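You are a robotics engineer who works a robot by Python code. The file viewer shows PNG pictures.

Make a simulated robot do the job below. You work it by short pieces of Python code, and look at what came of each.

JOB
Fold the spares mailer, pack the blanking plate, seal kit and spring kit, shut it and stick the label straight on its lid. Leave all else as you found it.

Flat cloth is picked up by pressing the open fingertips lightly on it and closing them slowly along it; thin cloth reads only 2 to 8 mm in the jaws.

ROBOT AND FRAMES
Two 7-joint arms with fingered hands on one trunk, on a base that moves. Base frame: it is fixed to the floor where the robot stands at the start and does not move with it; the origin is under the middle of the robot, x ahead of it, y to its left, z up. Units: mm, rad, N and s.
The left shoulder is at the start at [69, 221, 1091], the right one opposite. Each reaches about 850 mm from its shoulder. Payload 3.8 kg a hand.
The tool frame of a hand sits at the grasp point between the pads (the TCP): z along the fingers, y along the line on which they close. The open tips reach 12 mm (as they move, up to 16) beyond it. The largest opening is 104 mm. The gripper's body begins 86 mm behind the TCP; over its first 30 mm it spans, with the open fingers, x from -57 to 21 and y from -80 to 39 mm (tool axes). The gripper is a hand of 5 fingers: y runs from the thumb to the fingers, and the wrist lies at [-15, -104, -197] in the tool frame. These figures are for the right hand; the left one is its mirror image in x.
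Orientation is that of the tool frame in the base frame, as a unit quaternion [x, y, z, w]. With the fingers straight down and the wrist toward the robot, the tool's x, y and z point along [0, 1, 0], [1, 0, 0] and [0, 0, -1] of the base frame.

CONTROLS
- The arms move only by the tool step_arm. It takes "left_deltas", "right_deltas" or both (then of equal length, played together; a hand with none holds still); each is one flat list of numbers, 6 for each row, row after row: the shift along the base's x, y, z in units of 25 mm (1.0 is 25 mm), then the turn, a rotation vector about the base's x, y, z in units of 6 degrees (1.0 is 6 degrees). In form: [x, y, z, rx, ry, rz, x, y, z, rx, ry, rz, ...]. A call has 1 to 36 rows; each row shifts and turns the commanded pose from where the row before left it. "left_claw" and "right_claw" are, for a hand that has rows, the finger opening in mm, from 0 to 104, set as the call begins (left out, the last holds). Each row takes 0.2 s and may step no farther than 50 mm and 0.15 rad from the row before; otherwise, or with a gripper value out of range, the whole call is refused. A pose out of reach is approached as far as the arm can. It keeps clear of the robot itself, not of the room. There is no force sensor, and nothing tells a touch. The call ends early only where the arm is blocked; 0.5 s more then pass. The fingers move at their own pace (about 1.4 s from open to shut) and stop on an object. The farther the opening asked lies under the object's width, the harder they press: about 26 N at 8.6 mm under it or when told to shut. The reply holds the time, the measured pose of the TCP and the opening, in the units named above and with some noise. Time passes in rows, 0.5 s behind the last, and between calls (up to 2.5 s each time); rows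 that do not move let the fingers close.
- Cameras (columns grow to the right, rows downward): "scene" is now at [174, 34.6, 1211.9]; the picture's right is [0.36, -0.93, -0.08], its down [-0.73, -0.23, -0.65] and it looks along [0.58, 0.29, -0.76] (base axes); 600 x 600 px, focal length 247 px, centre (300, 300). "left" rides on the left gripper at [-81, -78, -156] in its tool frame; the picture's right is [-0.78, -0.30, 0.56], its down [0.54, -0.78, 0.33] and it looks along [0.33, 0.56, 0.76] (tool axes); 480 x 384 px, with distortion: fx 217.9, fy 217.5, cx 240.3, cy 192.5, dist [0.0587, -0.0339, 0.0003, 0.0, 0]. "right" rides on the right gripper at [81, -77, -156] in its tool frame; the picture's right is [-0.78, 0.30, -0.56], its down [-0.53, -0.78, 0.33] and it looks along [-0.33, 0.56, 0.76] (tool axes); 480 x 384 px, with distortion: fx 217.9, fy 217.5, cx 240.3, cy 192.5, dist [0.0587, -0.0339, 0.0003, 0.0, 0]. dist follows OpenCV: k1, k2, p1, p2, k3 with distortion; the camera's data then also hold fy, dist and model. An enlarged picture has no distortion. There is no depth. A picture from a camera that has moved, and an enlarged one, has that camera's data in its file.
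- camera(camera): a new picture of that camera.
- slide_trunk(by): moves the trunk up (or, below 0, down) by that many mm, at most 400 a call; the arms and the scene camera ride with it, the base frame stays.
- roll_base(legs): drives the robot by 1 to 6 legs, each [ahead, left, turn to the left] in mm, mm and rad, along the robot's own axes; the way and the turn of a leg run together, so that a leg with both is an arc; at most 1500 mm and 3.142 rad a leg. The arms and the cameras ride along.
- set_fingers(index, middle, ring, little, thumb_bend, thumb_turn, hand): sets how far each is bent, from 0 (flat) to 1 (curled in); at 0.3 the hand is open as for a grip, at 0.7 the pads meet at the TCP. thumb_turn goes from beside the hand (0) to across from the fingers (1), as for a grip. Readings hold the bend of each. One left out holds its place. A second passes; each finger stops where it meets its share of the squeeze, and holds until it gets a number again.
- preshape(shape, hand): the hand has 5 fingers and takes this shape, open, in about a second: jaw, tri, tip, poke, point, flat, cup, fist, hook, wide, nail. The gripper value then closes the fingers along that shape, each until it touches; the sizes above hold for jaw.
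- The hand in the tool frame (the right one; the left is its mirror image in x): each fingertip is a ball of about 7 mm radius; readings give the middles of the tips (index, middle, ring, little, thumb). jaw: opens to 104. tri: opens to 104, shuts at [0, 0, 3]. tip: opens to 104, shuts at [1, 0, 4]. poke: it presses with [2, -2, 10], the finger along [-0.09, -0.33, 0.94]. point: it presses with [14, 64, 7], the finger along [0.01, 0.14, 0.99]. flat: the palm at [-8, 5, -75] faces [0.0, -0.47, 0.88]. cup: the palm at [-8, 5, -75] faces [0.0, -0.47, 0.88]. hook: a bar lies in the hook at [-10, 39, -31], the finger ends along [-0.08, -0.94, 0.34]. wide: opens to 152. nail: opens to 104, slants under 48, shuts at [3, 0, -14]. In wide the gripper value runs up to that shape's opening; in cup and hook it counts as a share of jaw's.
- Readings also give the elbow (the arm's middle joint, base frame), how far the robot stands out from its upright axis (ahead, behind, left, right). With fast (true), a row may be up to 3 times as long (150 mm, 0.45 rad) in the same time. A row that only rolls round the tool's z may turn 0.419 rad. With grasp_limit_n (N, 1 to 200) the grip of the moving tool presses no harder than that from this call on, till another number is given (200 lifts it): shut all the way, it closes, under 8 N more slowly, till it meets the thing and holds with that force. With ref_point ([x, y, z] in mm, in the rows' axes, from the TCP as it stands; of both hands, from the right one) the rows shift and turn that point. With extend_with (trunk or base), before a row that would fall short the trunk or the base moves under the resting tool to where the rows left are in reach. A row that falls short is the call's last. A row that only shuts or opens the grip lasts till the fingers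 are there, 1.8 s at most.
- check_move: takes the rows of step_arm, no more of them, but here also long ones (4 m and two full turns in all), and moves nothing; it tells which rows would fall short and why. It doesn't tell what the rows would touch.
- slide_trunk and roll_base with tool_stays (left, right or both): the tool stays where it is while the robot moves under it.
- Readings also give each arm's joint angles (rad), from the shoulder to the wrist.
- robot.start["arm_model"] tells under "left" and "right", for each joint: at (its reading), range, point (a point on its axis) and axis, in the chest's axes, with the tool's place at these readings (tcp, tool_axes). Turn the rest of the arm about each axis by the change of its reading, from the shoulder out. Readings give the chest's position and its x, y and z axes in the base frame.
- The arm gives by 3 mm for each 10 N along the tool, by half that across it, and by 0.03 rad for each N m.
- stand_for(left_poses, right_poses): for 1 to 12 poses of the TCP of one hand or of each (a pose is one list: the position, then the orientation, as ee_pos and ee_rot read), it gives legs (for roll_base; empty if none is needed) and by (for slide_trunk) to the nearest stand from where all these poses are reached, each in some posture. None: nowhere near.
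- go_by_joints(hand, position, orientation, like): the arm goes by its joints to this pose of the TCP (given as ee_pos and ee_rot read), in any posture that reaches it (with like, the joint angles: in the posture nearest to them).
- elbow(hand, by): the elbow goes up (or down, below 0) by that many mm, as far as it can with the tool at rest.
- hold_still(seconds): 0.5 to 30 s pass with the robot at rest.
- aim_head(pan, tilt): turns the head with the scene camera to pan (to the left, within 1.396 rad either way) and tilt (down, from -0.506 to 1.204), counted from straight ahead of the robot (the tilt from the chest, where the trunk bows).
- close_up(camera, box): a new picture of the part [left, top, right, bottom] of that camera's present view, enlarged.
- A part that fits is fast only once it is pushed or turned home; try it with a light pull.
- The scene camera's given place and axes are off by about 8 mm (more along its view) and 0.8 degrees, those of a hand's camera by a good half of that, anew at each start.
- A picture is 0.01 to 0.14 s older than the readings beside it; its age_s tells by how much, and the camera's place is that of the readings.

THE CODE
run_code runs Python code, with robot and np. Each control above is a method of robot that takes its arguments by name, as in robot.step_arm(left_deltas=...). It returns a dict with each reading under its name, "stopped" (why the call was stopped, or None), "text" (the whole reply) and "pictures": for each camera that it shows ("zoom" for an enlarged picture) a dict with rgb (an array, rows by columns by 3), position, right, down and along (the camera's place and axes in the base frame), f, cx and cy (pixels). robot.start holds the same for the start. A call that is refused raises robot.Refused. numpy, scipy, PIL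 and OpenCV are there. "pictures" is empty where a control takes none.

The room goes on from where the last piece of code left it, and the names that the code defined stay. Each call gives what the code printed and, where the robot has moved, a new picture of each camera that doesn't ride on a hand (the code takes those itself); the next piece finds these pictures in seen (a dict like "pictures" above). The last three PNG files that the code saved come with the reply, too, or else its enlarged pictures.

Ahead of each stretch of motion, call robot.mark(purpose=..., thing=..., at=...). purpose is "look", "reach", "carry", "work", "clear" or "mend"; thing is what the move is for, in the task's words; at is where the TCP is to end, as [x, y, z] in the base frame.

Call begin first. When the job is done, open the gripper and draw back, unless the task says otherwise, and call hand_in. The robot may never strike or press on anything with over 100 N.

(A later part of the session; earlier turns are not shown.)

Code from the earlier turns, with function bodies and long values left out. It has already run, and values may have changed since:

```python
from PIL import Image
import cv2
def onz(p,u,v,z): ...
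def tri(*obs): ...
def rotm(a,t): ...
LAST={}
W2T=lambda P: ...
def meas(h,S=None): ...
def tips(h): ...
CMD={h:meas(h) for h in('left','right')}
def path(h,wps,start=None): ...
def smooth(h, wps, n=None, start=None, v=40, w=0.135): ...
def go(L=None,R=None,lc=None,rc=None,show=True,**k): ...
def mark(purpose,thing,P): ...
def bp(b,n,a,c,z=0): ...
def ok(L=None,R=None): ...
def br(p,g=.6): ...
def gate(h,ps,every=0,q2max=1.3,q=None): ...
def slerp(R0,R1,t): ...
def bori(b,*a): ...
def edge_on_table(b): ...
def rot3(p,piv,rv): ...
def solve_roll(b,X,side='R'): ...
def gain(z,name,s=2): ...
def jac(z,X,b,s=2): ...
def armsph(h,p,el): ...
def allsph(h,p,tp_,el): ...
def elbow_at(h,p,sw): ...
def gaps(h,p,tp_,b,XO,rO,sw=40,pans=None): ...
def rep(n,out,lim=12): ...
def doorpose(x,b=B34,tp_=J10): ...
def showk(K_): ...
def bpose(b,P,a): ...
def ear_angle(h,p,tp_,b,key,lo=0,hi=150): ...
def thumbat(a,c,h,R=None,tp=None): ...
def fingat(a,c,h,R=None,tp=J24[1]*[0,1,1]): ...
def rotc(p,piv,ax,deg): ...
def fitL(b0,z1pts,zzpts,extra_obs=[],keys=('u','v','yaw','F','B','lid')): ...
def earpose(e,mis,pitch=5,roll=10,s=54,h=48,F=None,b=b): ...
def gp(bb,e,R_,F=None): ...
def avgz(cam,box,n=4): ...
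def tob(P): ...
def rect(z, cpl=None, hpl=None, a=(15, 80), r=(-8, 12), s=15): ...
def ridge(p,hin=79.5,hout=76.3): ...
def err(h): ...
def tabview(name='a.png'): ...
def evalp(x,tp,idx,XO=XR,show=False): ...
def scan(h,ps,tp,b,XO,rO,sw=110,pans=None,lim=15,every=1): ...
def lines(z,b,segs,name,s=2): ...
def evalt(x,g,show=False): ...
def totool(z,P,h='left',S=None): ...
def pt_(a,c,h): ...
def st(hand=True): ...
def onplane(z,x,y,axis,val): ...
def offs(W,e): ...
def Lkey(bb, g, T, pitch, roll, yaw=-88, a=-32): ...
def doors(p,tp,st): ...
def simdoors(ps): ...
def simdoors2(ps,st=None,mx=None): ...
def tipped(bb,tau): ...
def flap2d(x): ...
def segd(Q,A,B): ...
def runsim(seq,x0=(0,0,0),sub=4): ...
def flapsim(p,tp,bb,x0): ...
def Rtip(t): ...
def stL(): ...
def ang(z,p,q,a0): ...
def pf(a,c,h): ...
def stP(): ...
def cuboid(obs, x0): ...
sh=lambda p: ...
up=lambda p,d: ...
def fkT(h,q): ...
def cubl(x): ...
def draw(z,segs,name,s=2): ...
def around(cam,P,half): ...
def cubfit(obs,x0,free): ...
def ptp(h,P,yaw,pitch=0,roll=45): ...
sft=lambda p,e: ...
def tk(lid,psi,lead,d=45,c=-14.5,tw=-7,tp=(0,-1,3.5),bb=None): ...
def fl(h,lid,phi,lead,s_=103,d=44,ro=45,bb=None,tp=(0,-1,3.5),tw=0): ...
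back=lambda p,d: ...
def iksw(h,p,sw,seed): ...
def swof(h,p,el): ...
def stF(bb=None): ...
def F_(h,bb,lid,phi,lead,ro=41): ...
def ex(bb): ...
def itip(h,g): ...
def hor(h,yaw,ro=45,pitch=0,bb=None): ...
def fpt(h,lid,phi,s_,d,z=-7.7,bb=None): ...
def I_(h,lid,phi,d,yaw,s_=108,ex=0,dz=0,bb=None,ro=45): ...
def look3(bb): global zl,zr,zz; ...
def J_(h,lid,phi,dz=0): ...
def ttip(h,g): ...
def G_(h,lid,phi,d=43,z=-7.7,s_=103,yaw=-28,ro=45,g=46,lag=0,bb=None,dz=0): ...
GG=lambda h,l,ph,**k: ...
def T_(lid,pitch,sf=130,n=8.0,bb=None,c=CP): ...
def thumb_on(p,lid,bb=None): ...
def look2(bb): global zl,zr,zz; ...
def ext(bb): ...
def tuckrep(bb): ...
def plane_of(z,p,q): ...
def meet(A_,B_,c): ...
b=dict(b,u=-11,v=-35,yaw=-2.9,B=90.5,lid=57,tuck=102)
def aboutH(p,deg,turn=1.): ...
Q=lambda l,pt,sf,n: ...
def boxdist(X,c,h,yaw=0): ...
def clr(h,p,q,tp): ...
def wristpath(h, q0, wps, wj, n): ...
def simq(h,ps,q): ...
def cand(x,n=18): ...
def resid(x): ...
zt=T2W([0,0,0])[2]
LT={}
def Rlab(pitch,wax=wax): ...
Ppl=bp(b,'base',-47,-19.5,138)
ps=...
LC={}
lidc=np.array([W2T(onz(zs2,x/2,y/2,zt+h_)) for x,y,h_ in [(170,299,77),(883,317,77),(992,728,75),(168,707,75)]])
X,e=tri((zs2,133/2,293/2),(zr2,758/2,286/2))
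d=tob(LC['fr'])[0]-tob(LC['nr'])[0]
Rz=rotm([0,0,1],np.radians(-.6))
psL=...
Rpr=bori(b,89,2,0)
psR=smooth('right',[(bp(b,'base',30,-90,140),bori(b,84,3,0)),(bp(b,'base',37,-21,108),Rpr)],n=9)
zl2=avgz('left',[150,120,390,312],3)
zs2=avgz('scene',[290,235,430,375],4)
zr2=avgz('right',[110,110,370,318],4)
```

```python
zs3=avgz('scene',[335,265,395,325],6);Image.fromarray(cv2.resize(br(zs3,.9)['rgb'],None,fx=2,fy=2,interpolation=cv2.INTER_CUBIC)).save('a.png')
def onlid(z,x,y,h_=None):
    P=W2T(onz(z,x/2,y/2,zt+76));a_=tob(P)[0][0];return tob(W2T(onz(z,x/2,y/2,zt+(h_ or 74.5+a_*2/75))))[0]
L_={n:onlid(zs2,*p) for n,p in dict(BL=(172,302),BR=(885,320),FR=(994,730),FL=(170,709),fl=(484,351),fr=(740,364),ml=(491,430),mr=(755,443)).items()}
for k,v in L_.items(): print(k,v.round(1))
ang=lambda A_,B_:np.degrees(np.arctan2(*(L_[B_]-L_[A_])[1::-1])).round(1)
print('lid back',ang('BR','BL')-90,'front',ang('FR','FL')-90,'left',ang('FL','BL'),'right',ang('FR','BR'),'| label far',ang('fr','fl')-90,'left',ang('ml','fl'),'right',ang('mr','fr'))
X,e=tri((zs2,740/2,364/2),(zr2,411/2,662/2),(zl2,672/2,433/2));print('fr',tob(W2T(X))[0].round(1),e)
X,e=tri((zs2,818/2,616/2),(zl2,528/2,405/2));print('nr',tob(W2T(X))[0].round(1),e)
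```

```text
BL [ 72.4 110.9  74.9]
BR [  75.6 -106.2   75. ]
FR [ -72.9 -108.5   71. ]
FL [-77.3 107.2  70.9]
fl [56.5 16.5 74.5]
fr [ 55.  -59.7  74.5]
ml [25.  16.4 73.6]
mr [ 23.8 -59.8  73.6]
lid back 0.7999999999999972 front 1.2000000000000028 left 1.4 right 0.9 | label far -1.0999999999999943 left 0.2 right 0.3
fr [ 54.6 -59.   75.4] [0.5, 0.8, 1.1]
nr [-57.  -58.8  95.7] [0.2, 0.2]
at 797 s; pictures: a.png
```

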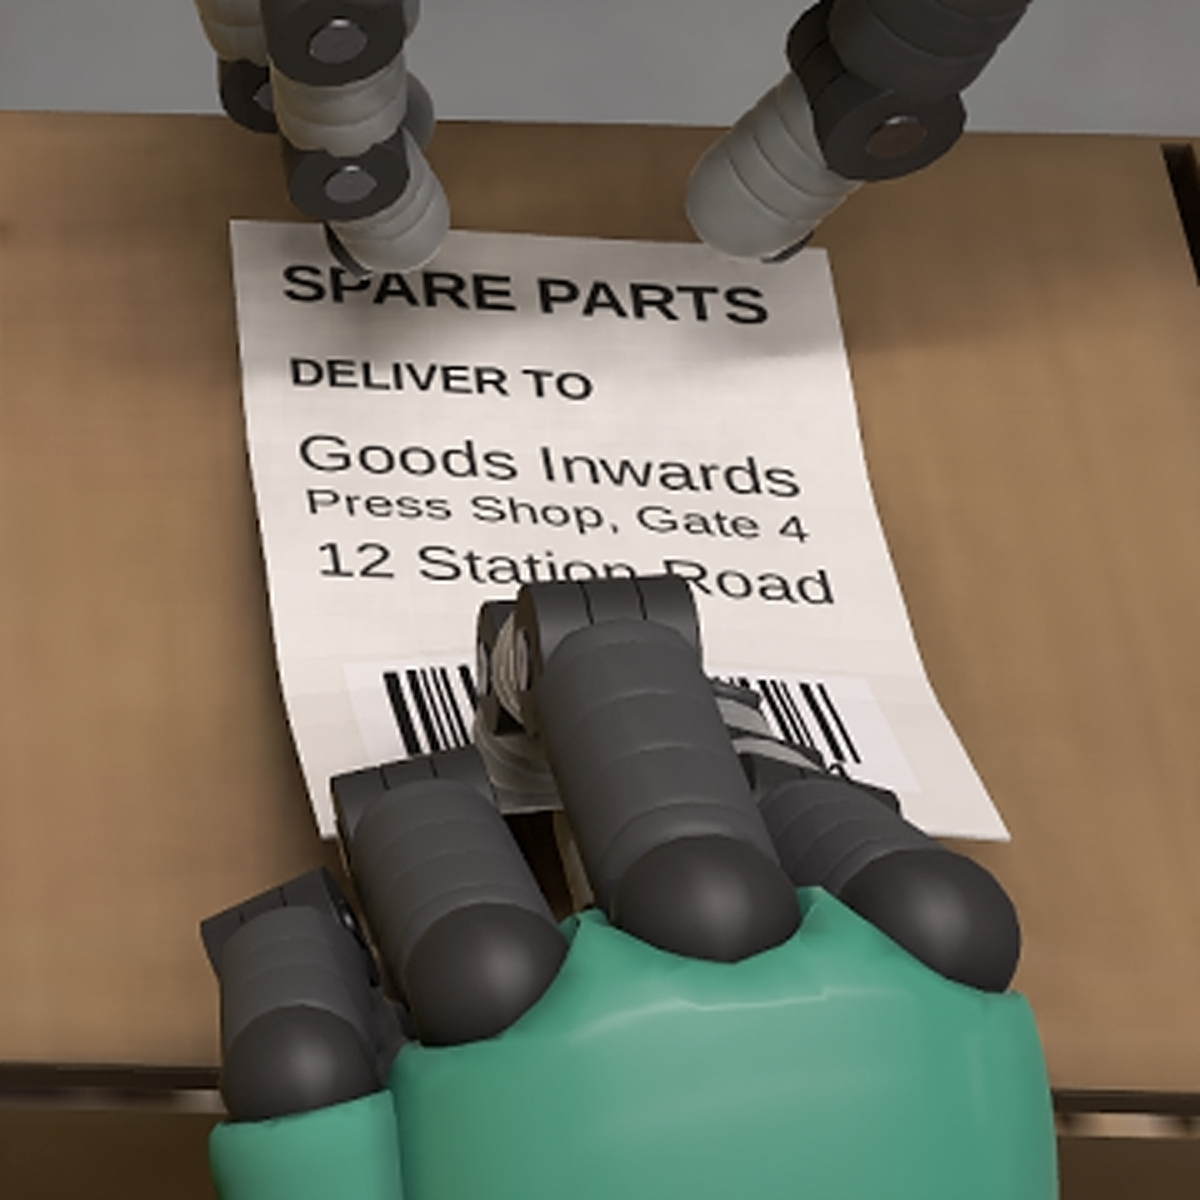

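```python
Rz=rotm([0,0,1],np.radians(1.4));C_=bp(b,'base',0,-21,98);Pl,Rl=CMD['left']
pl=(C_+Rz@(Pl-C_),Rz@Rl)
psL=path('left',[(pl[0],pl[1],2)])
psR=path('right',[(bp(b,'base',37,-21,94),Rpr,2),(bp(b,'base',37,-21,88),Rpr,2),(bp(b,'base',37,-21,84),Rpr,2)])
mark('work','label',psR[-1][0])
go(psL,psR)
err('right');err('left');print(np.array([tob(x)[0] for x in tips('right')]).round(1))
zl2=avgz('left',[240,150,400,278],3);gain(zl2,'b.png',2)
zs2=avgz('scene',[290,235,430,375],4);Image.fromarray(cv2.resize(br(zs2,.8)['rgb'],None,fx=2,fy=2,interpolation=cv2.INTER_CUBIC)).save('a.png')
zr2=avgz('right',[110,110,370,318],4);Image.fromarray(cv2.resize(br(zr2,.8)['rgb'],None,fx=2,fy=2,interpolation=cv2.INTER_CUBIC)).save('c.png')
```

```text
t 798.3 stopped None
  left [-65.24 -50.78 101.8 ] [ 19.56  68.98 -18.16] err [0.1  0.16 1.8 ] grip 0.5 elbow [-381.  257.  152.] q [  41  -11 -137  122  160  144 -124]
  right [ 21.65 -56.37  90.4 ] [87.06  1.93 -0.27] err [ 0.03 -0.72  4.9 ] grip 28.9 elbow [-277. -289.  302.] q [ 106   66 -106  123  174 -125 -118]
right TCP [ 21.6 -56.4  90.4] ypr [87.1  1.9 -0.3] err [ 0.  -0.7  4.9] rot err (u,v,w) [-0.1 -0.3 -0.1] w 28.9
left TCP [-65.2 -50.8 101.8] ypr [ 19.6  69.  -18.2] err [0.1 0.2 1.8] rot err (u,v,w) [-0.1 -0.1 -0.1] w 0.5
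[[ 30.7   1.1  85.5]
 [ 47.4   2.6  85.4]
 [ 63.5   2.8  89.5]
 [ 78.8   4.8 101.9]
 [ 36.3 -41.7  85.2]]
at 798 s; pictures: scene, b.png, a.png, c.png
```

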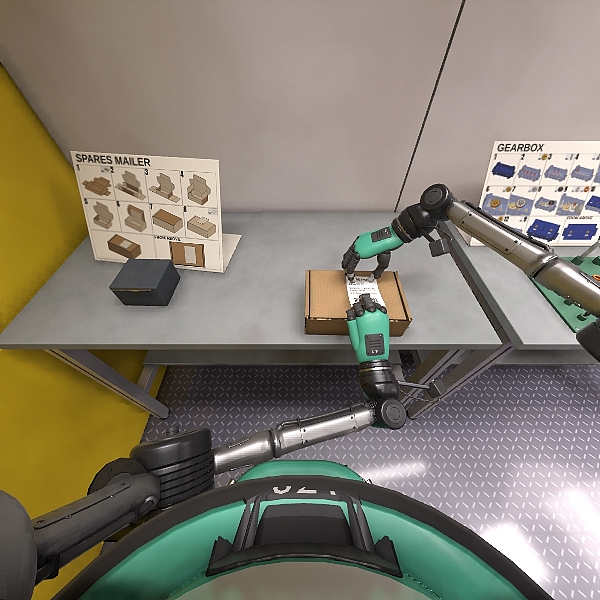

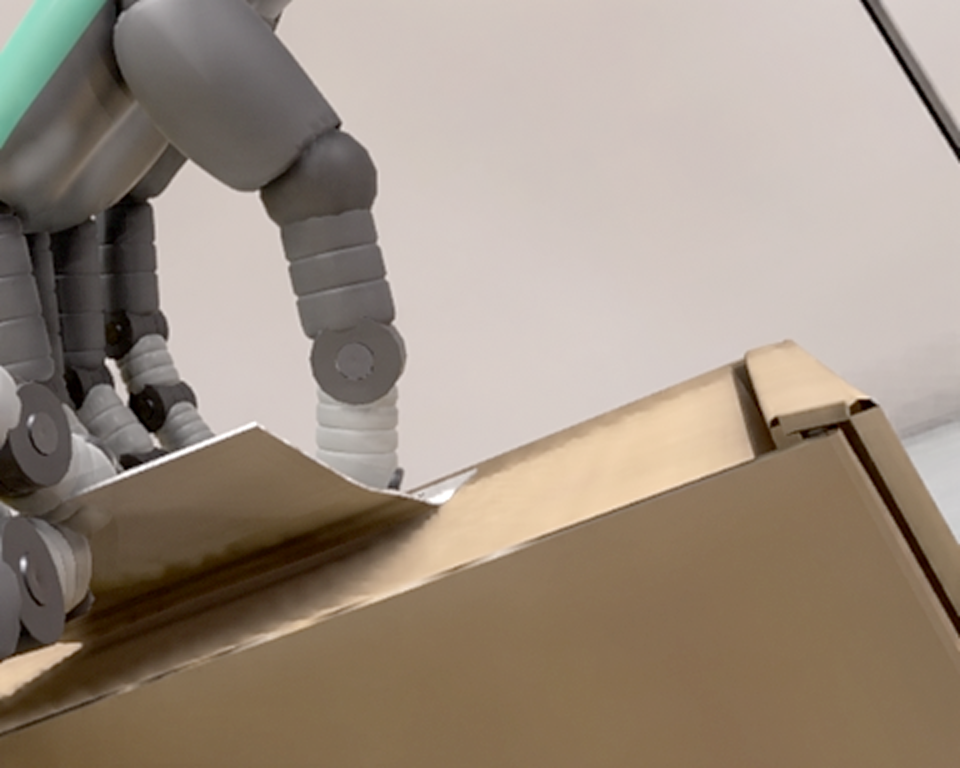

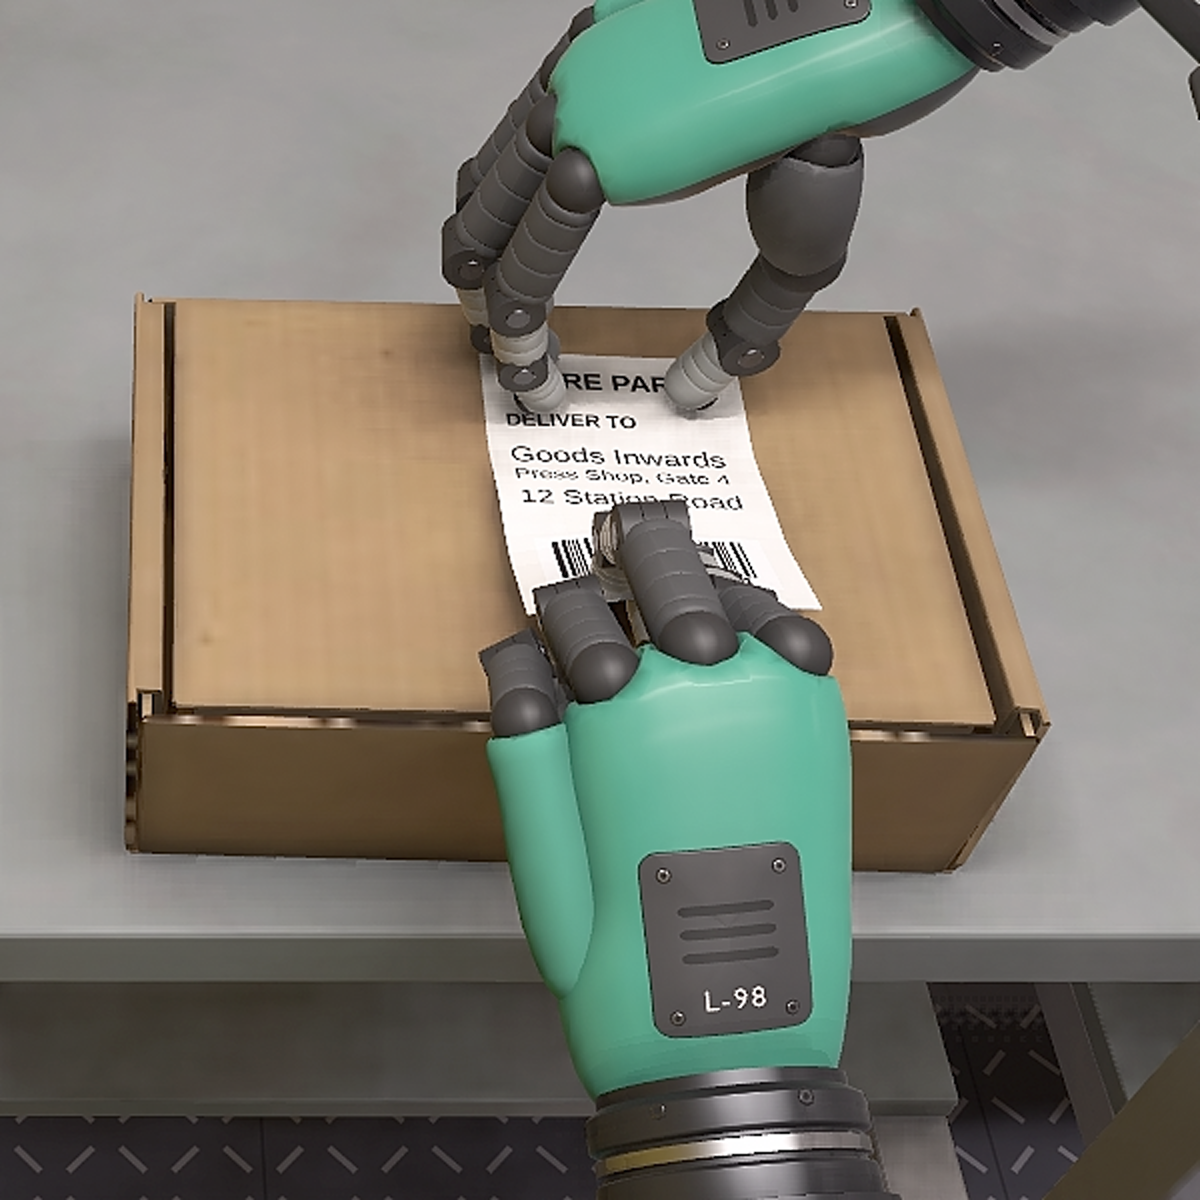

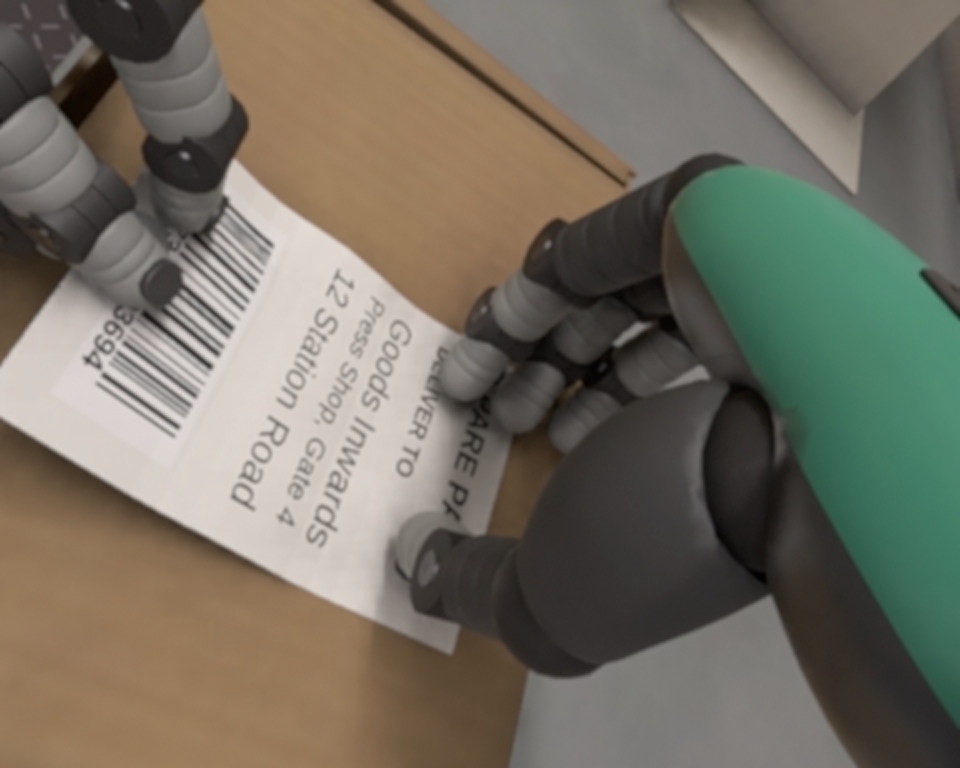

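```python
Pl,Rl=CMD['left']
psL=path('left',[(Pl+[0,0,3],Rl,1),(Pl+[-2,0,5],Rl,1),(Pl+[-26,1,9],Rl,3),(Pl+[-70,25,22],Rl,3)])
gate('left',psL,4,1.8);ok(psL)
mark('clear','label',psL[-1][0])
go(psL,lc=11)
err('right');print(np.round(LAST['left_fingertips'],1)[[0,1,4]])
zl2=avgz('left',[230,170,410,314],3);gain(zl2,'b.png',2)
zs2=avgz('scene',[290,235,430,375],4);Image.fromarray(cv2.resize(br(zs2,.8)['rgb'],None,fx=2,fy=2,interpolation=cv2.INTER_CUBIC)).save('a.png')
zr2=avgz('right',[70,90,350,314],4);Image.fromarray(cv2.resize(br(zr2,.8)['rgb'],None,fx=2,fy=2,interpolation=cv2.INTER_CUBIC)).save('c.png')
```

```text
0 [  41.  -11. -136.  122.  160.  143. -125.] elbow [-383.  256.  151.] wd [543.]
   4 [  37.   -8. -139.  130.  158.  147. -130.] elbow [-394.  264.  145.] wd [529.]
   7 [  30.    4. -144.  152.  154.  151. -139.] elbow [-414.  297.  134.] wd [491.]
left end q [  30.    4. -144.  152.  154.  151. -139.] bad []
check 8 rows: every row is in reach
left fingertips at the last pose, as now bent (base frame): [[551.0, -113.0, 972.0], [546.0, -94.0, 973.0], [477.0, -103.0, 988.0], [467.0, -94.0, 988.0], [546.0, -106.0, 964.0]]
t 801.0 stopped None
  left [-135.92  -25.06  122.  ] [ 19.52  69.07 -18.07] err [-0.58  0.88 -0.  ] grip 11.4 elbow [-386.  298.  142.] q [  40    4 -153  152  164  160 -139]
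  right [ 20.59 -54.84  90.1 ] [86.95  1.95 -0.16] err [-1.04  0.81  4.6 ] grip 30.7 elbow [-277. -289.  302.] q [ 106   66 -106  123  174 -125 -117]
right TCP [ 20.6 -54.8  90.1] ypr [86.9  1.9 -0.2] err [-1.   0.8  4.6] rot err (u,v,w) [-0.1 -0.2 -0.3] w 30.7
[[ -8.4  12.4   3.8]
 [  8.4  12.3   4.3]
 [  0.4 -16.5   3.1]]
at 801 s; pictures: scene, b.png, a.png, c.png
```

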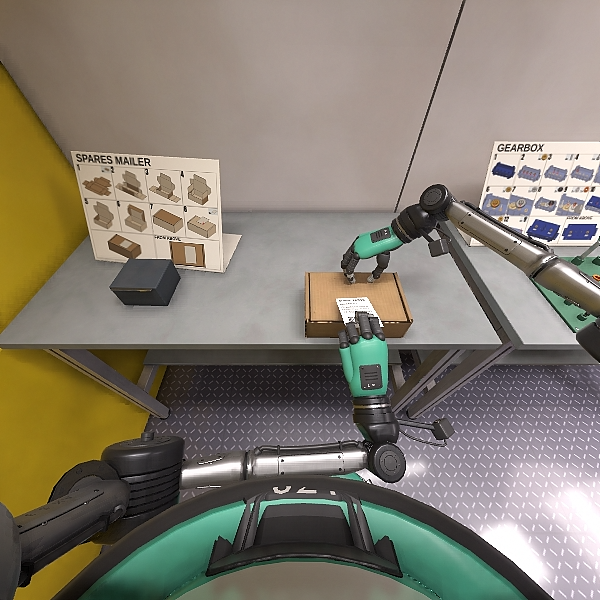

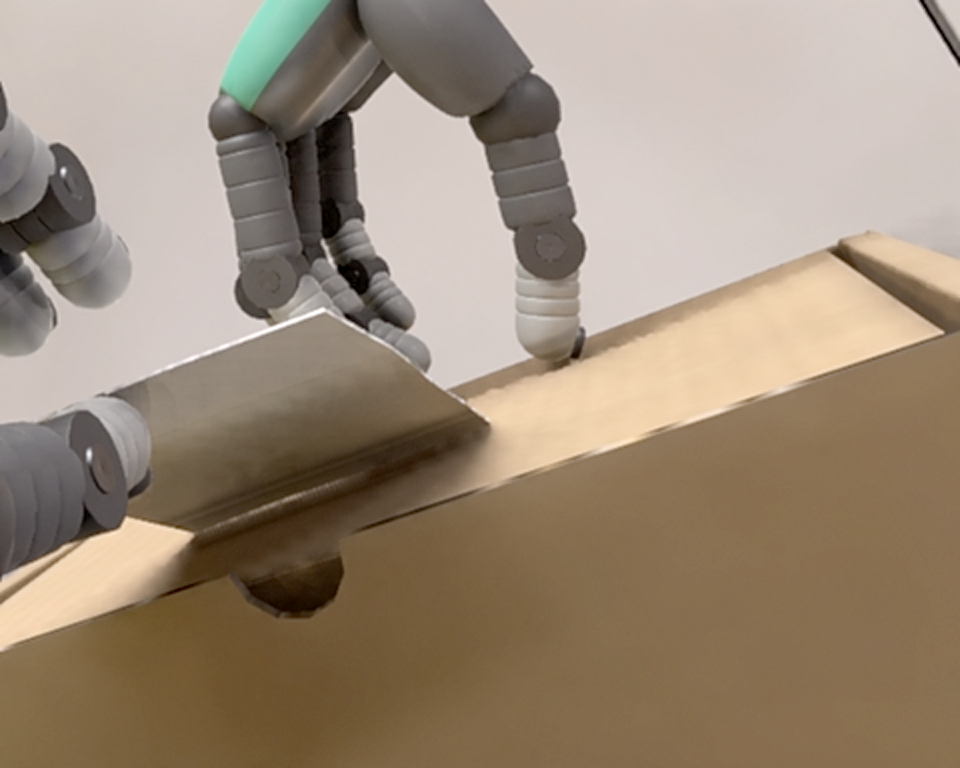

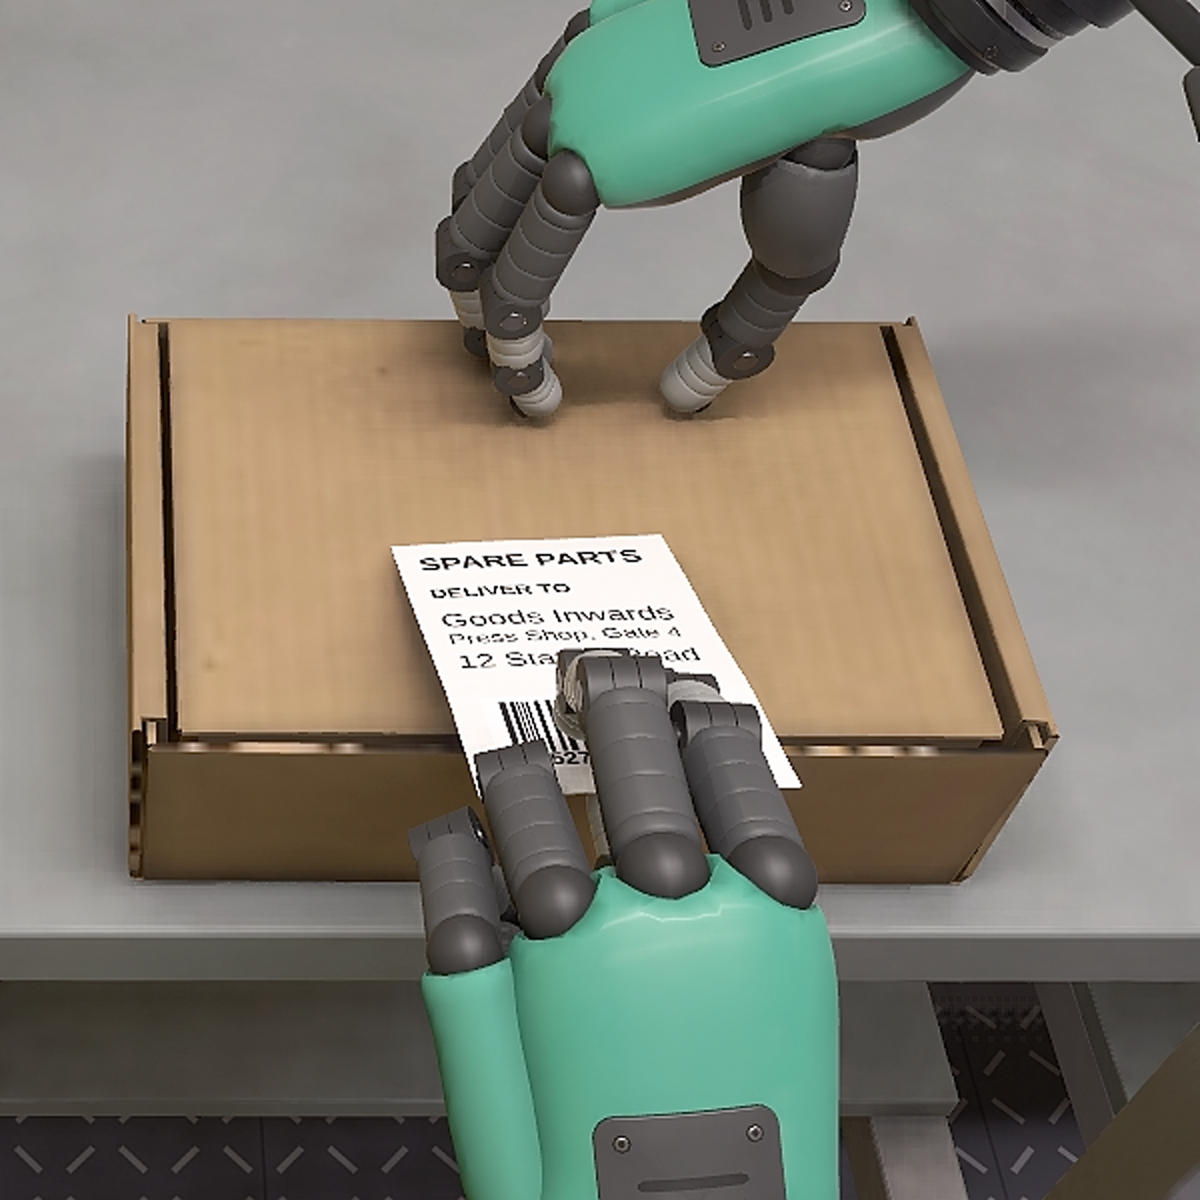

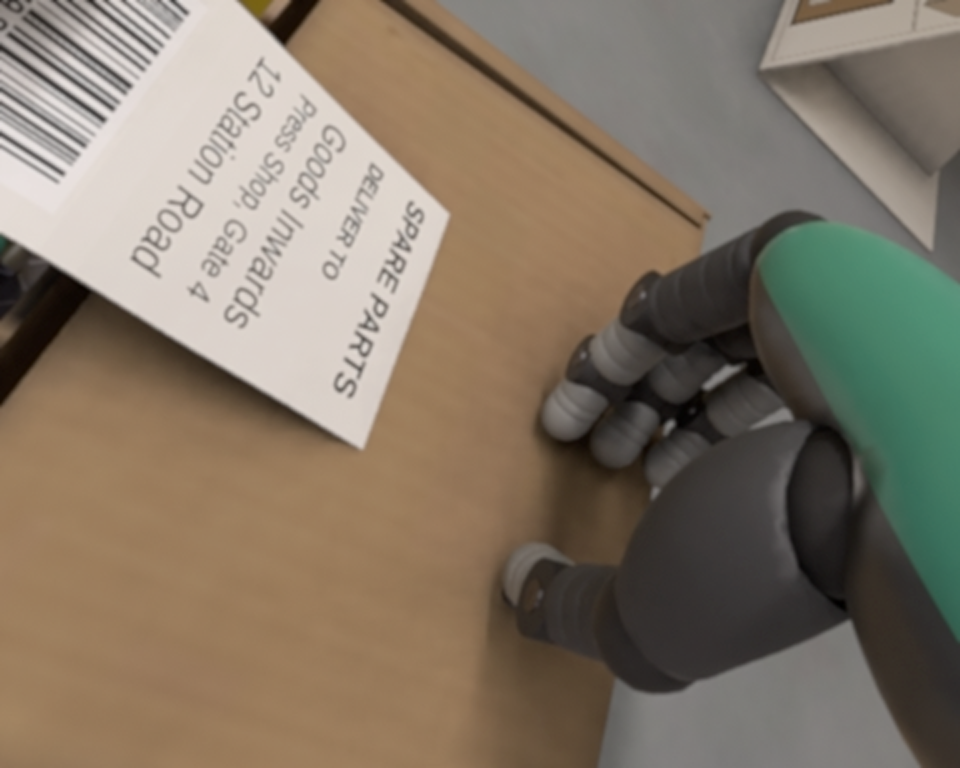

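```python
Pm,Rm=meas('left');tp_=np.array(LAST['left_fingertips'])
for n,ob in {'fr':[(zl2,490,424),(zs2,661,534),(zr2,362,448)],'fl':[(zl2,192,533),(zs2,391,546),(zr2,450,213)],'nr':[(zl2,323,310),(zs2,802,787)]}.items():
    X,e=tri(*[(p,x/2,y/2) for p,x,y in ob]);X=W2T(X);print(n,tob(X)[0].round(1),'tool',((X-Pm)@Rm).round(1),'from thumb',((X-Pm)@Rm-tp_[4]).round(1),e)
print('before: nr from thumb',(LT['nr']-[-.4,-7.8,3.6]).round(1))
zl3=avgz('left',[205,215,305,295],5);gain(zl3,'b.png',2)
zr3=avgz('right',[0,20,200,180],4);gain(zr3,'c.png',2)
zs3=avgz('scene',[330,290,390,350],5);gain(zs3,'a.png',2)
```

```text
fr [-13.7 -27.3  74.8] tool [-36.  -10.9 116.4] from thumb [-36.4   5.6 113.3] [0.5, 0.7, 0.6]
fl [-22.3  48.5  74.9] tool [ 39.8  -3.3 112.2] from thumb [ 39.4  13.2 109.1] [0.6, 0.7, 0.6]
nr [-122.1  -40.   112.2] tool [-42.4 -13.5   1.2] from thumb [-42.8   3.   -1.9] [0.1, 0.1]
before: nr from thumb [-40.4  -2.2  -8.7]
at 801 s; pictures: b.png, c.png, a.png
```

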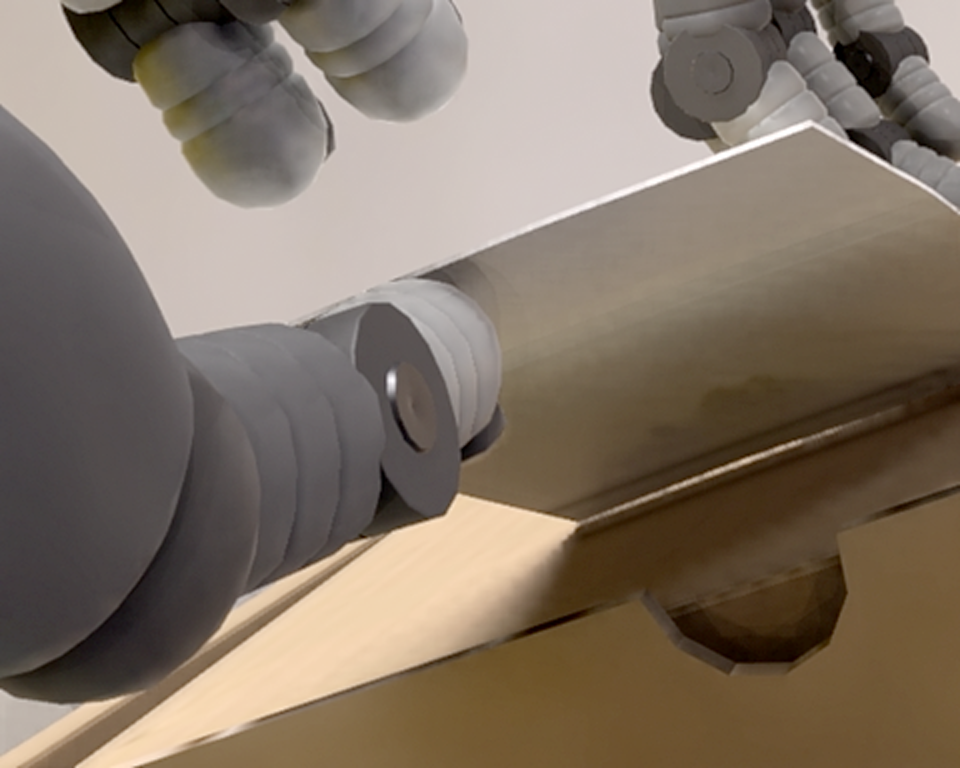

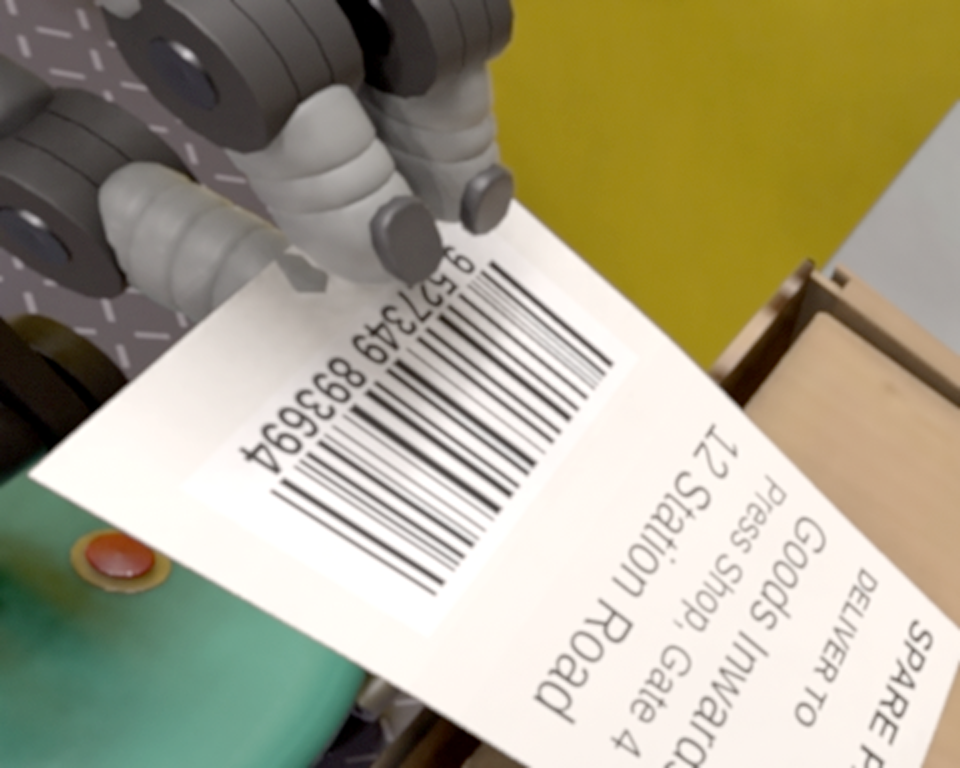

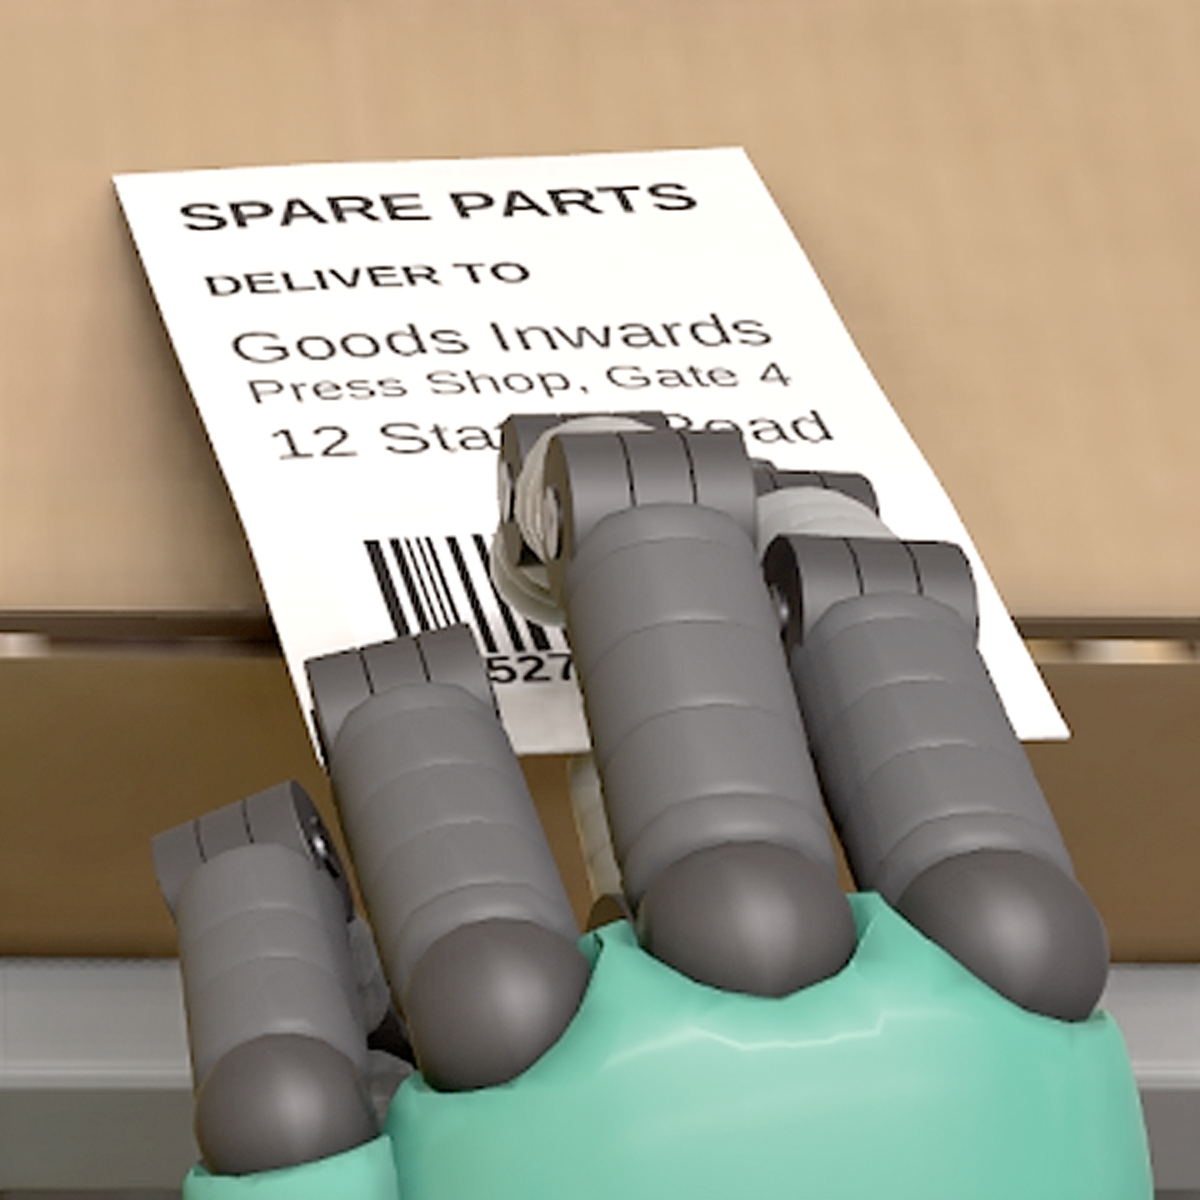

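```python
psR=path('right',[(bp(b,'base',34,-30,128),Rpr,4)])
mark('mend','label',CMD['left'][0])
go([CMD['left']]*9,psR,lc=0,grasp_limit_n=9)
print(np.round(LAST['left_fingertips'],1)[[0,1,4]])
zl2=avgz('left',[190,170,410,346],3);gain(zl2,'b.png',2)
zs2=avgz('scene',[290,235,430,375],4);Image.fromarray(cv2.resize(br(zs2,.8)['rgb'],None,fx=2,fy=2,interpolation=cv2.INTER_CUBIC)).save('a.png')
zr2=avgz('right',[0,30,300,270],4);Image.fromarray(cv2.resize(br(zr2,.8)['rgb'],None,fx=2,fy=2,interpolation=cv2.INTER_CUBIC)).save('c.png')
```

```text
t 803.5 stopped None
  left [-134.95  -26.24  123.2 ] [ 19.56  68.98 -18.16] err [ 0.39 -0.3   1.2 ] grip 3.7 elbow [-386.  298.  142.] q [  40    4 -153  153  164  160 -139]
  right [ 17.49 -65.41 128.1 ] [87.17  2.19 -0.08] err [-0.85 -0.85 -1.4 ] grip 31.0 elbow [-280. -299.  311.] q [ 109   72 -103  130  176 -131 -112]
[[-9.   3.3  3. ]
 [ 9.1  6.1  1.2]
 [ 0.7 -7.2  1.1]]
at 804 s; pictures: scene, b.png, a.png, c.png
```

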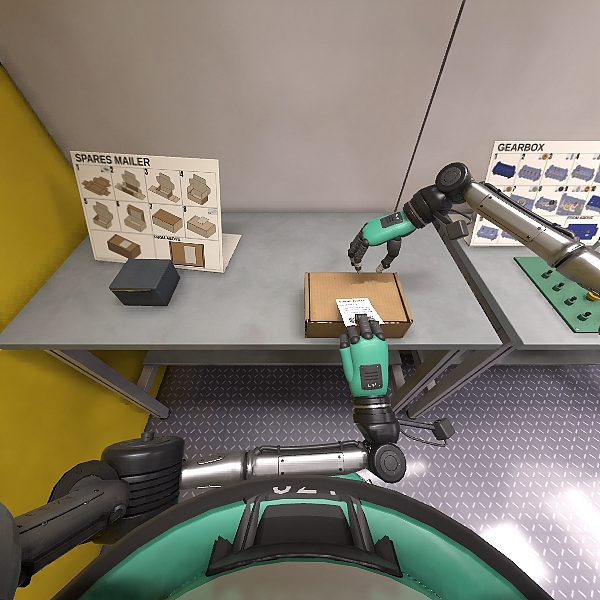

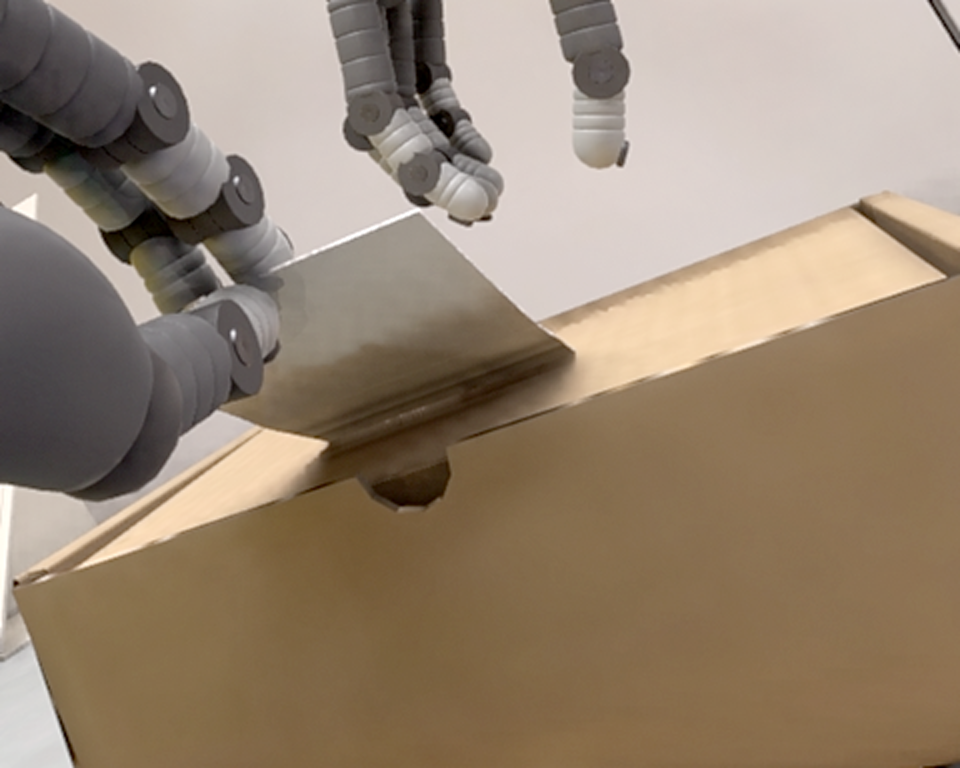

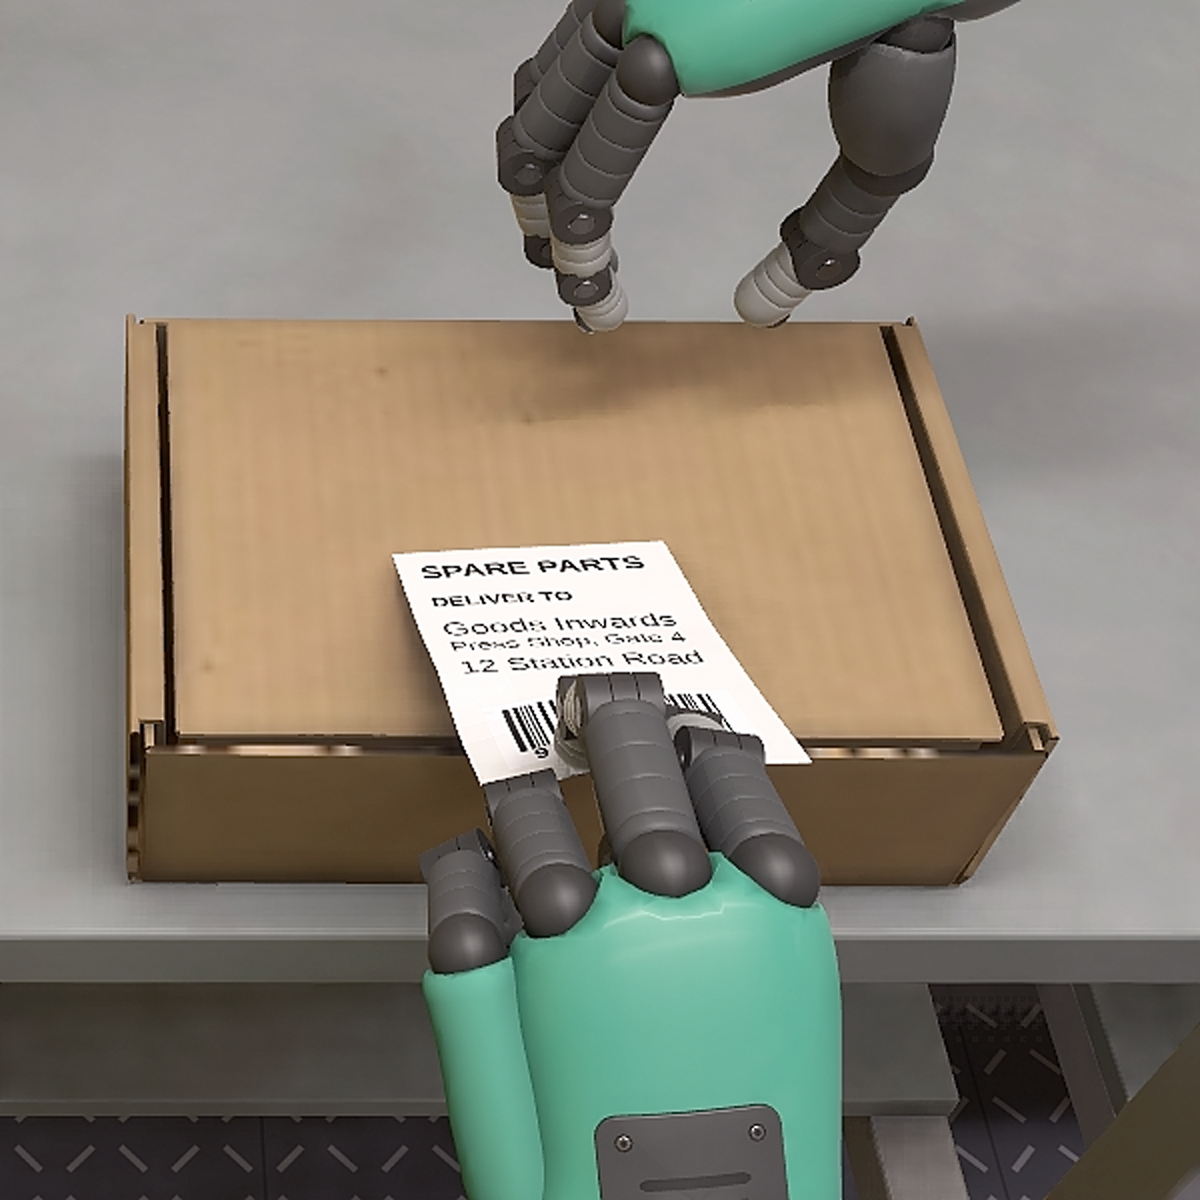

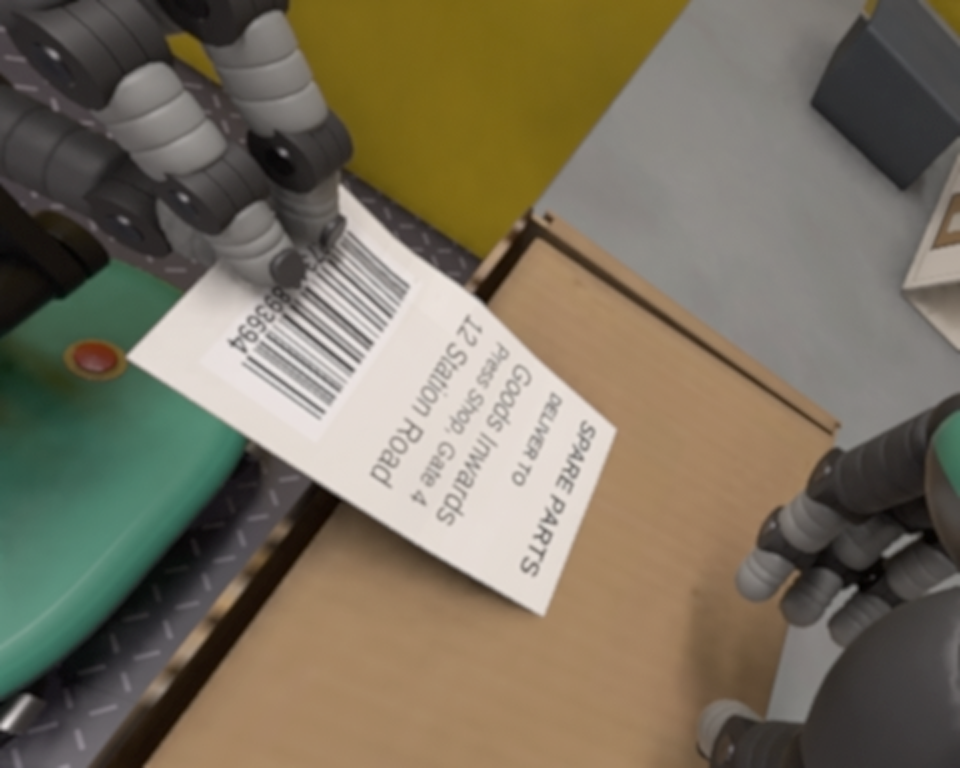

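```python
def lidfit(z,pts):
    L_={n:onlid(z,*p) for n,p in pts.items()}
    A_=lambda a,c_:np.degrees(np.arctan2(*(L_[c_]-L_[a])[1::-1]))
    ys=[A_('BR','BL')-90,A_('FR','FL')-90,A_('FL','BL'),A_('FR','BR')];c_=np.mean([L_[k] for k in('BL','BR','FR','FL')],0)
    print('lid yaw vs model',np.round(ys,1),'centre',c_.round(1));return np.mean(ys),c_
dy,c_=lidfit(zs2,dict(BL=(167,321),BR=(880,324),FR=(1002,741),FL=(177,735)))
Pc=bp(b,'base',c_[0],c_[1],0);b.update(u=float(Pc[0]),v=float(Pc[1]),yaw=float(b['yaw']+dy));print(b['u'],b['v'],b['yaw'])
Pm,Rm=meas('left');LT={}
for n,ob in {'fr':[(zl2,576,353),(zs2,664,541),(zr2,544,615)],'fl':[(zl2,327,443),(zs2,392,554),(zr2,617,429)],'nr':[(zl2,417,210),(zs2,811,763),(zr2,127,357)],'nl':[(zs2,480,785),(zr2,341,185)]}.items():
    X,e=tri(*[(p,x/2,y/2) for p,x,y in ob]);X=W2T(X);LT[n]=(X-Pm)@Rm;print(n,tob(X)[0].round(1),'tool',LT[n].round(1),e)
print('TCP',tob(Pm)[0].round(1))
```

```text
lid yaw vs model [2.5 2.4 2.7 2.1] centre [-6.5  1.1 72.8]
-21.177054337621335 -32.17736927984626 0.6528759361848653
fr [-14.4 -28.   73.1] tool [-34.9 -14.  115.8] [0.4, 1.0, 0.8]
fl [-23.4  48.2  73.3] tool [ 41.3  -6.4 111.1] [0.9, 1.1, 0.8]
nr [-119.   -40.   119.5] tool [-42.1  -7.    1.1] [0.5, 0.8, 0.7]
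nl [-123.1   35.5  111.3] tool [33.8 -5.6  4. ] [1.3, 1.3]
TCP [-121.7    2.6  121.7]
at 804 s; pictures: none, as the robot has not moved
```

```python
print(LAST['left_bend'])
Rl0=rotm([0,0,1],np.radians(-6.6))@CMD['left'][1];cax=rotm([0,0,1],np.radians(b['yaw']))@[0,1,0]
Rp=lambda d:rotm(cax,np.radians(-d))@Rl0      # d>0: fingers raised
psL=smooth('left',[(bp(b,'base',-118,1,140),slerp(CMD['left'][1],Rp(9),.7)),(bp(b,'base',-85,-9,148),Rp(9)),(bp(b,'base',-42,-16,144),Rp(9))],n=10)
gate('left',psL,4,1.8);ok(psL)
mark('mend','label',psL[-1][0])
go(psL)
print(np.round(LAST['left_fingertips'],1)[[0,1,4]])
zl2=avgz('left',[190,170,410,346],3);gain(zl2,'b.png',2)
zs2=avgz('scene',[290,235,430,375],4);Image.fromarray(cv2.resize(br(zs2,.8)['rgb'],None,fx=2,fy=2,interpolation=cv2.INTER_CUBIC)).save('a.png')
zr2=avgz('right',[30,60,330,300],4);Image.fromarray(cv2.resize(br(zr2,.8)['rgb'],None,fx=2,fy=2,interpolation=cv2.INTER_CUBIC)).save('c.png')
```

```text
[0.71, 0.71, 1.0, 1.0, 0.68, 1.0]
   0 [  41.    6. -155.  154.  162.  160. -139.] elbow [-385.  304.  142.] wd [487.]
   4 [  47.    7. -157.  152.  158.  155. -133.] elbow [-368.  308.  149.] wd [491.]
   8 [  55.    3. -152.  138.  161.  148. -124.] elbow [-348.  294.  160.] wd [516.]
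   9 [  56.    1. -151.  134.  162.  146. -121.] elbow [-344.  290.  163.] wd [523.]
left end q [  56.    1. -151.  134.  162.  146. -121.] bad []
check 10 rows: every row is in reach
left fingertips at the last pose, as now bent (base frame): [[627.0, -111.0, 999.0], [622.0, -94.0, 1000.0], [552.0, -94.0, 1001.0], [543.0, -84.0, 1001.0], [621.0, -104.0, 989.0]]
t 805.9 stopped None
  left [-63.61 -48.8  146.1 ] [ 21.81  77.26 -27.22] err [-0.62 -0.15  0.6 ] grip 3.0 elbow [-344.  290.  163.] q [  56    1 -150  134  162  146 -122]
  right [ 17.65 -65.57 128.  ] [87.06  1.95 -0.16] err [-0.69 -1.01 -1.5 ] grip 31.0 elbow [-280. -299.  311.] q [ 109   72 -103  130  176 -131 -112]
[[-7.3  3.1  2.7]
 [ 9.1  6.1  1.2]
 [ 0.  -8.   1.7]]
at 806 s; pictures: scene, b.png, a.png, c.png
```

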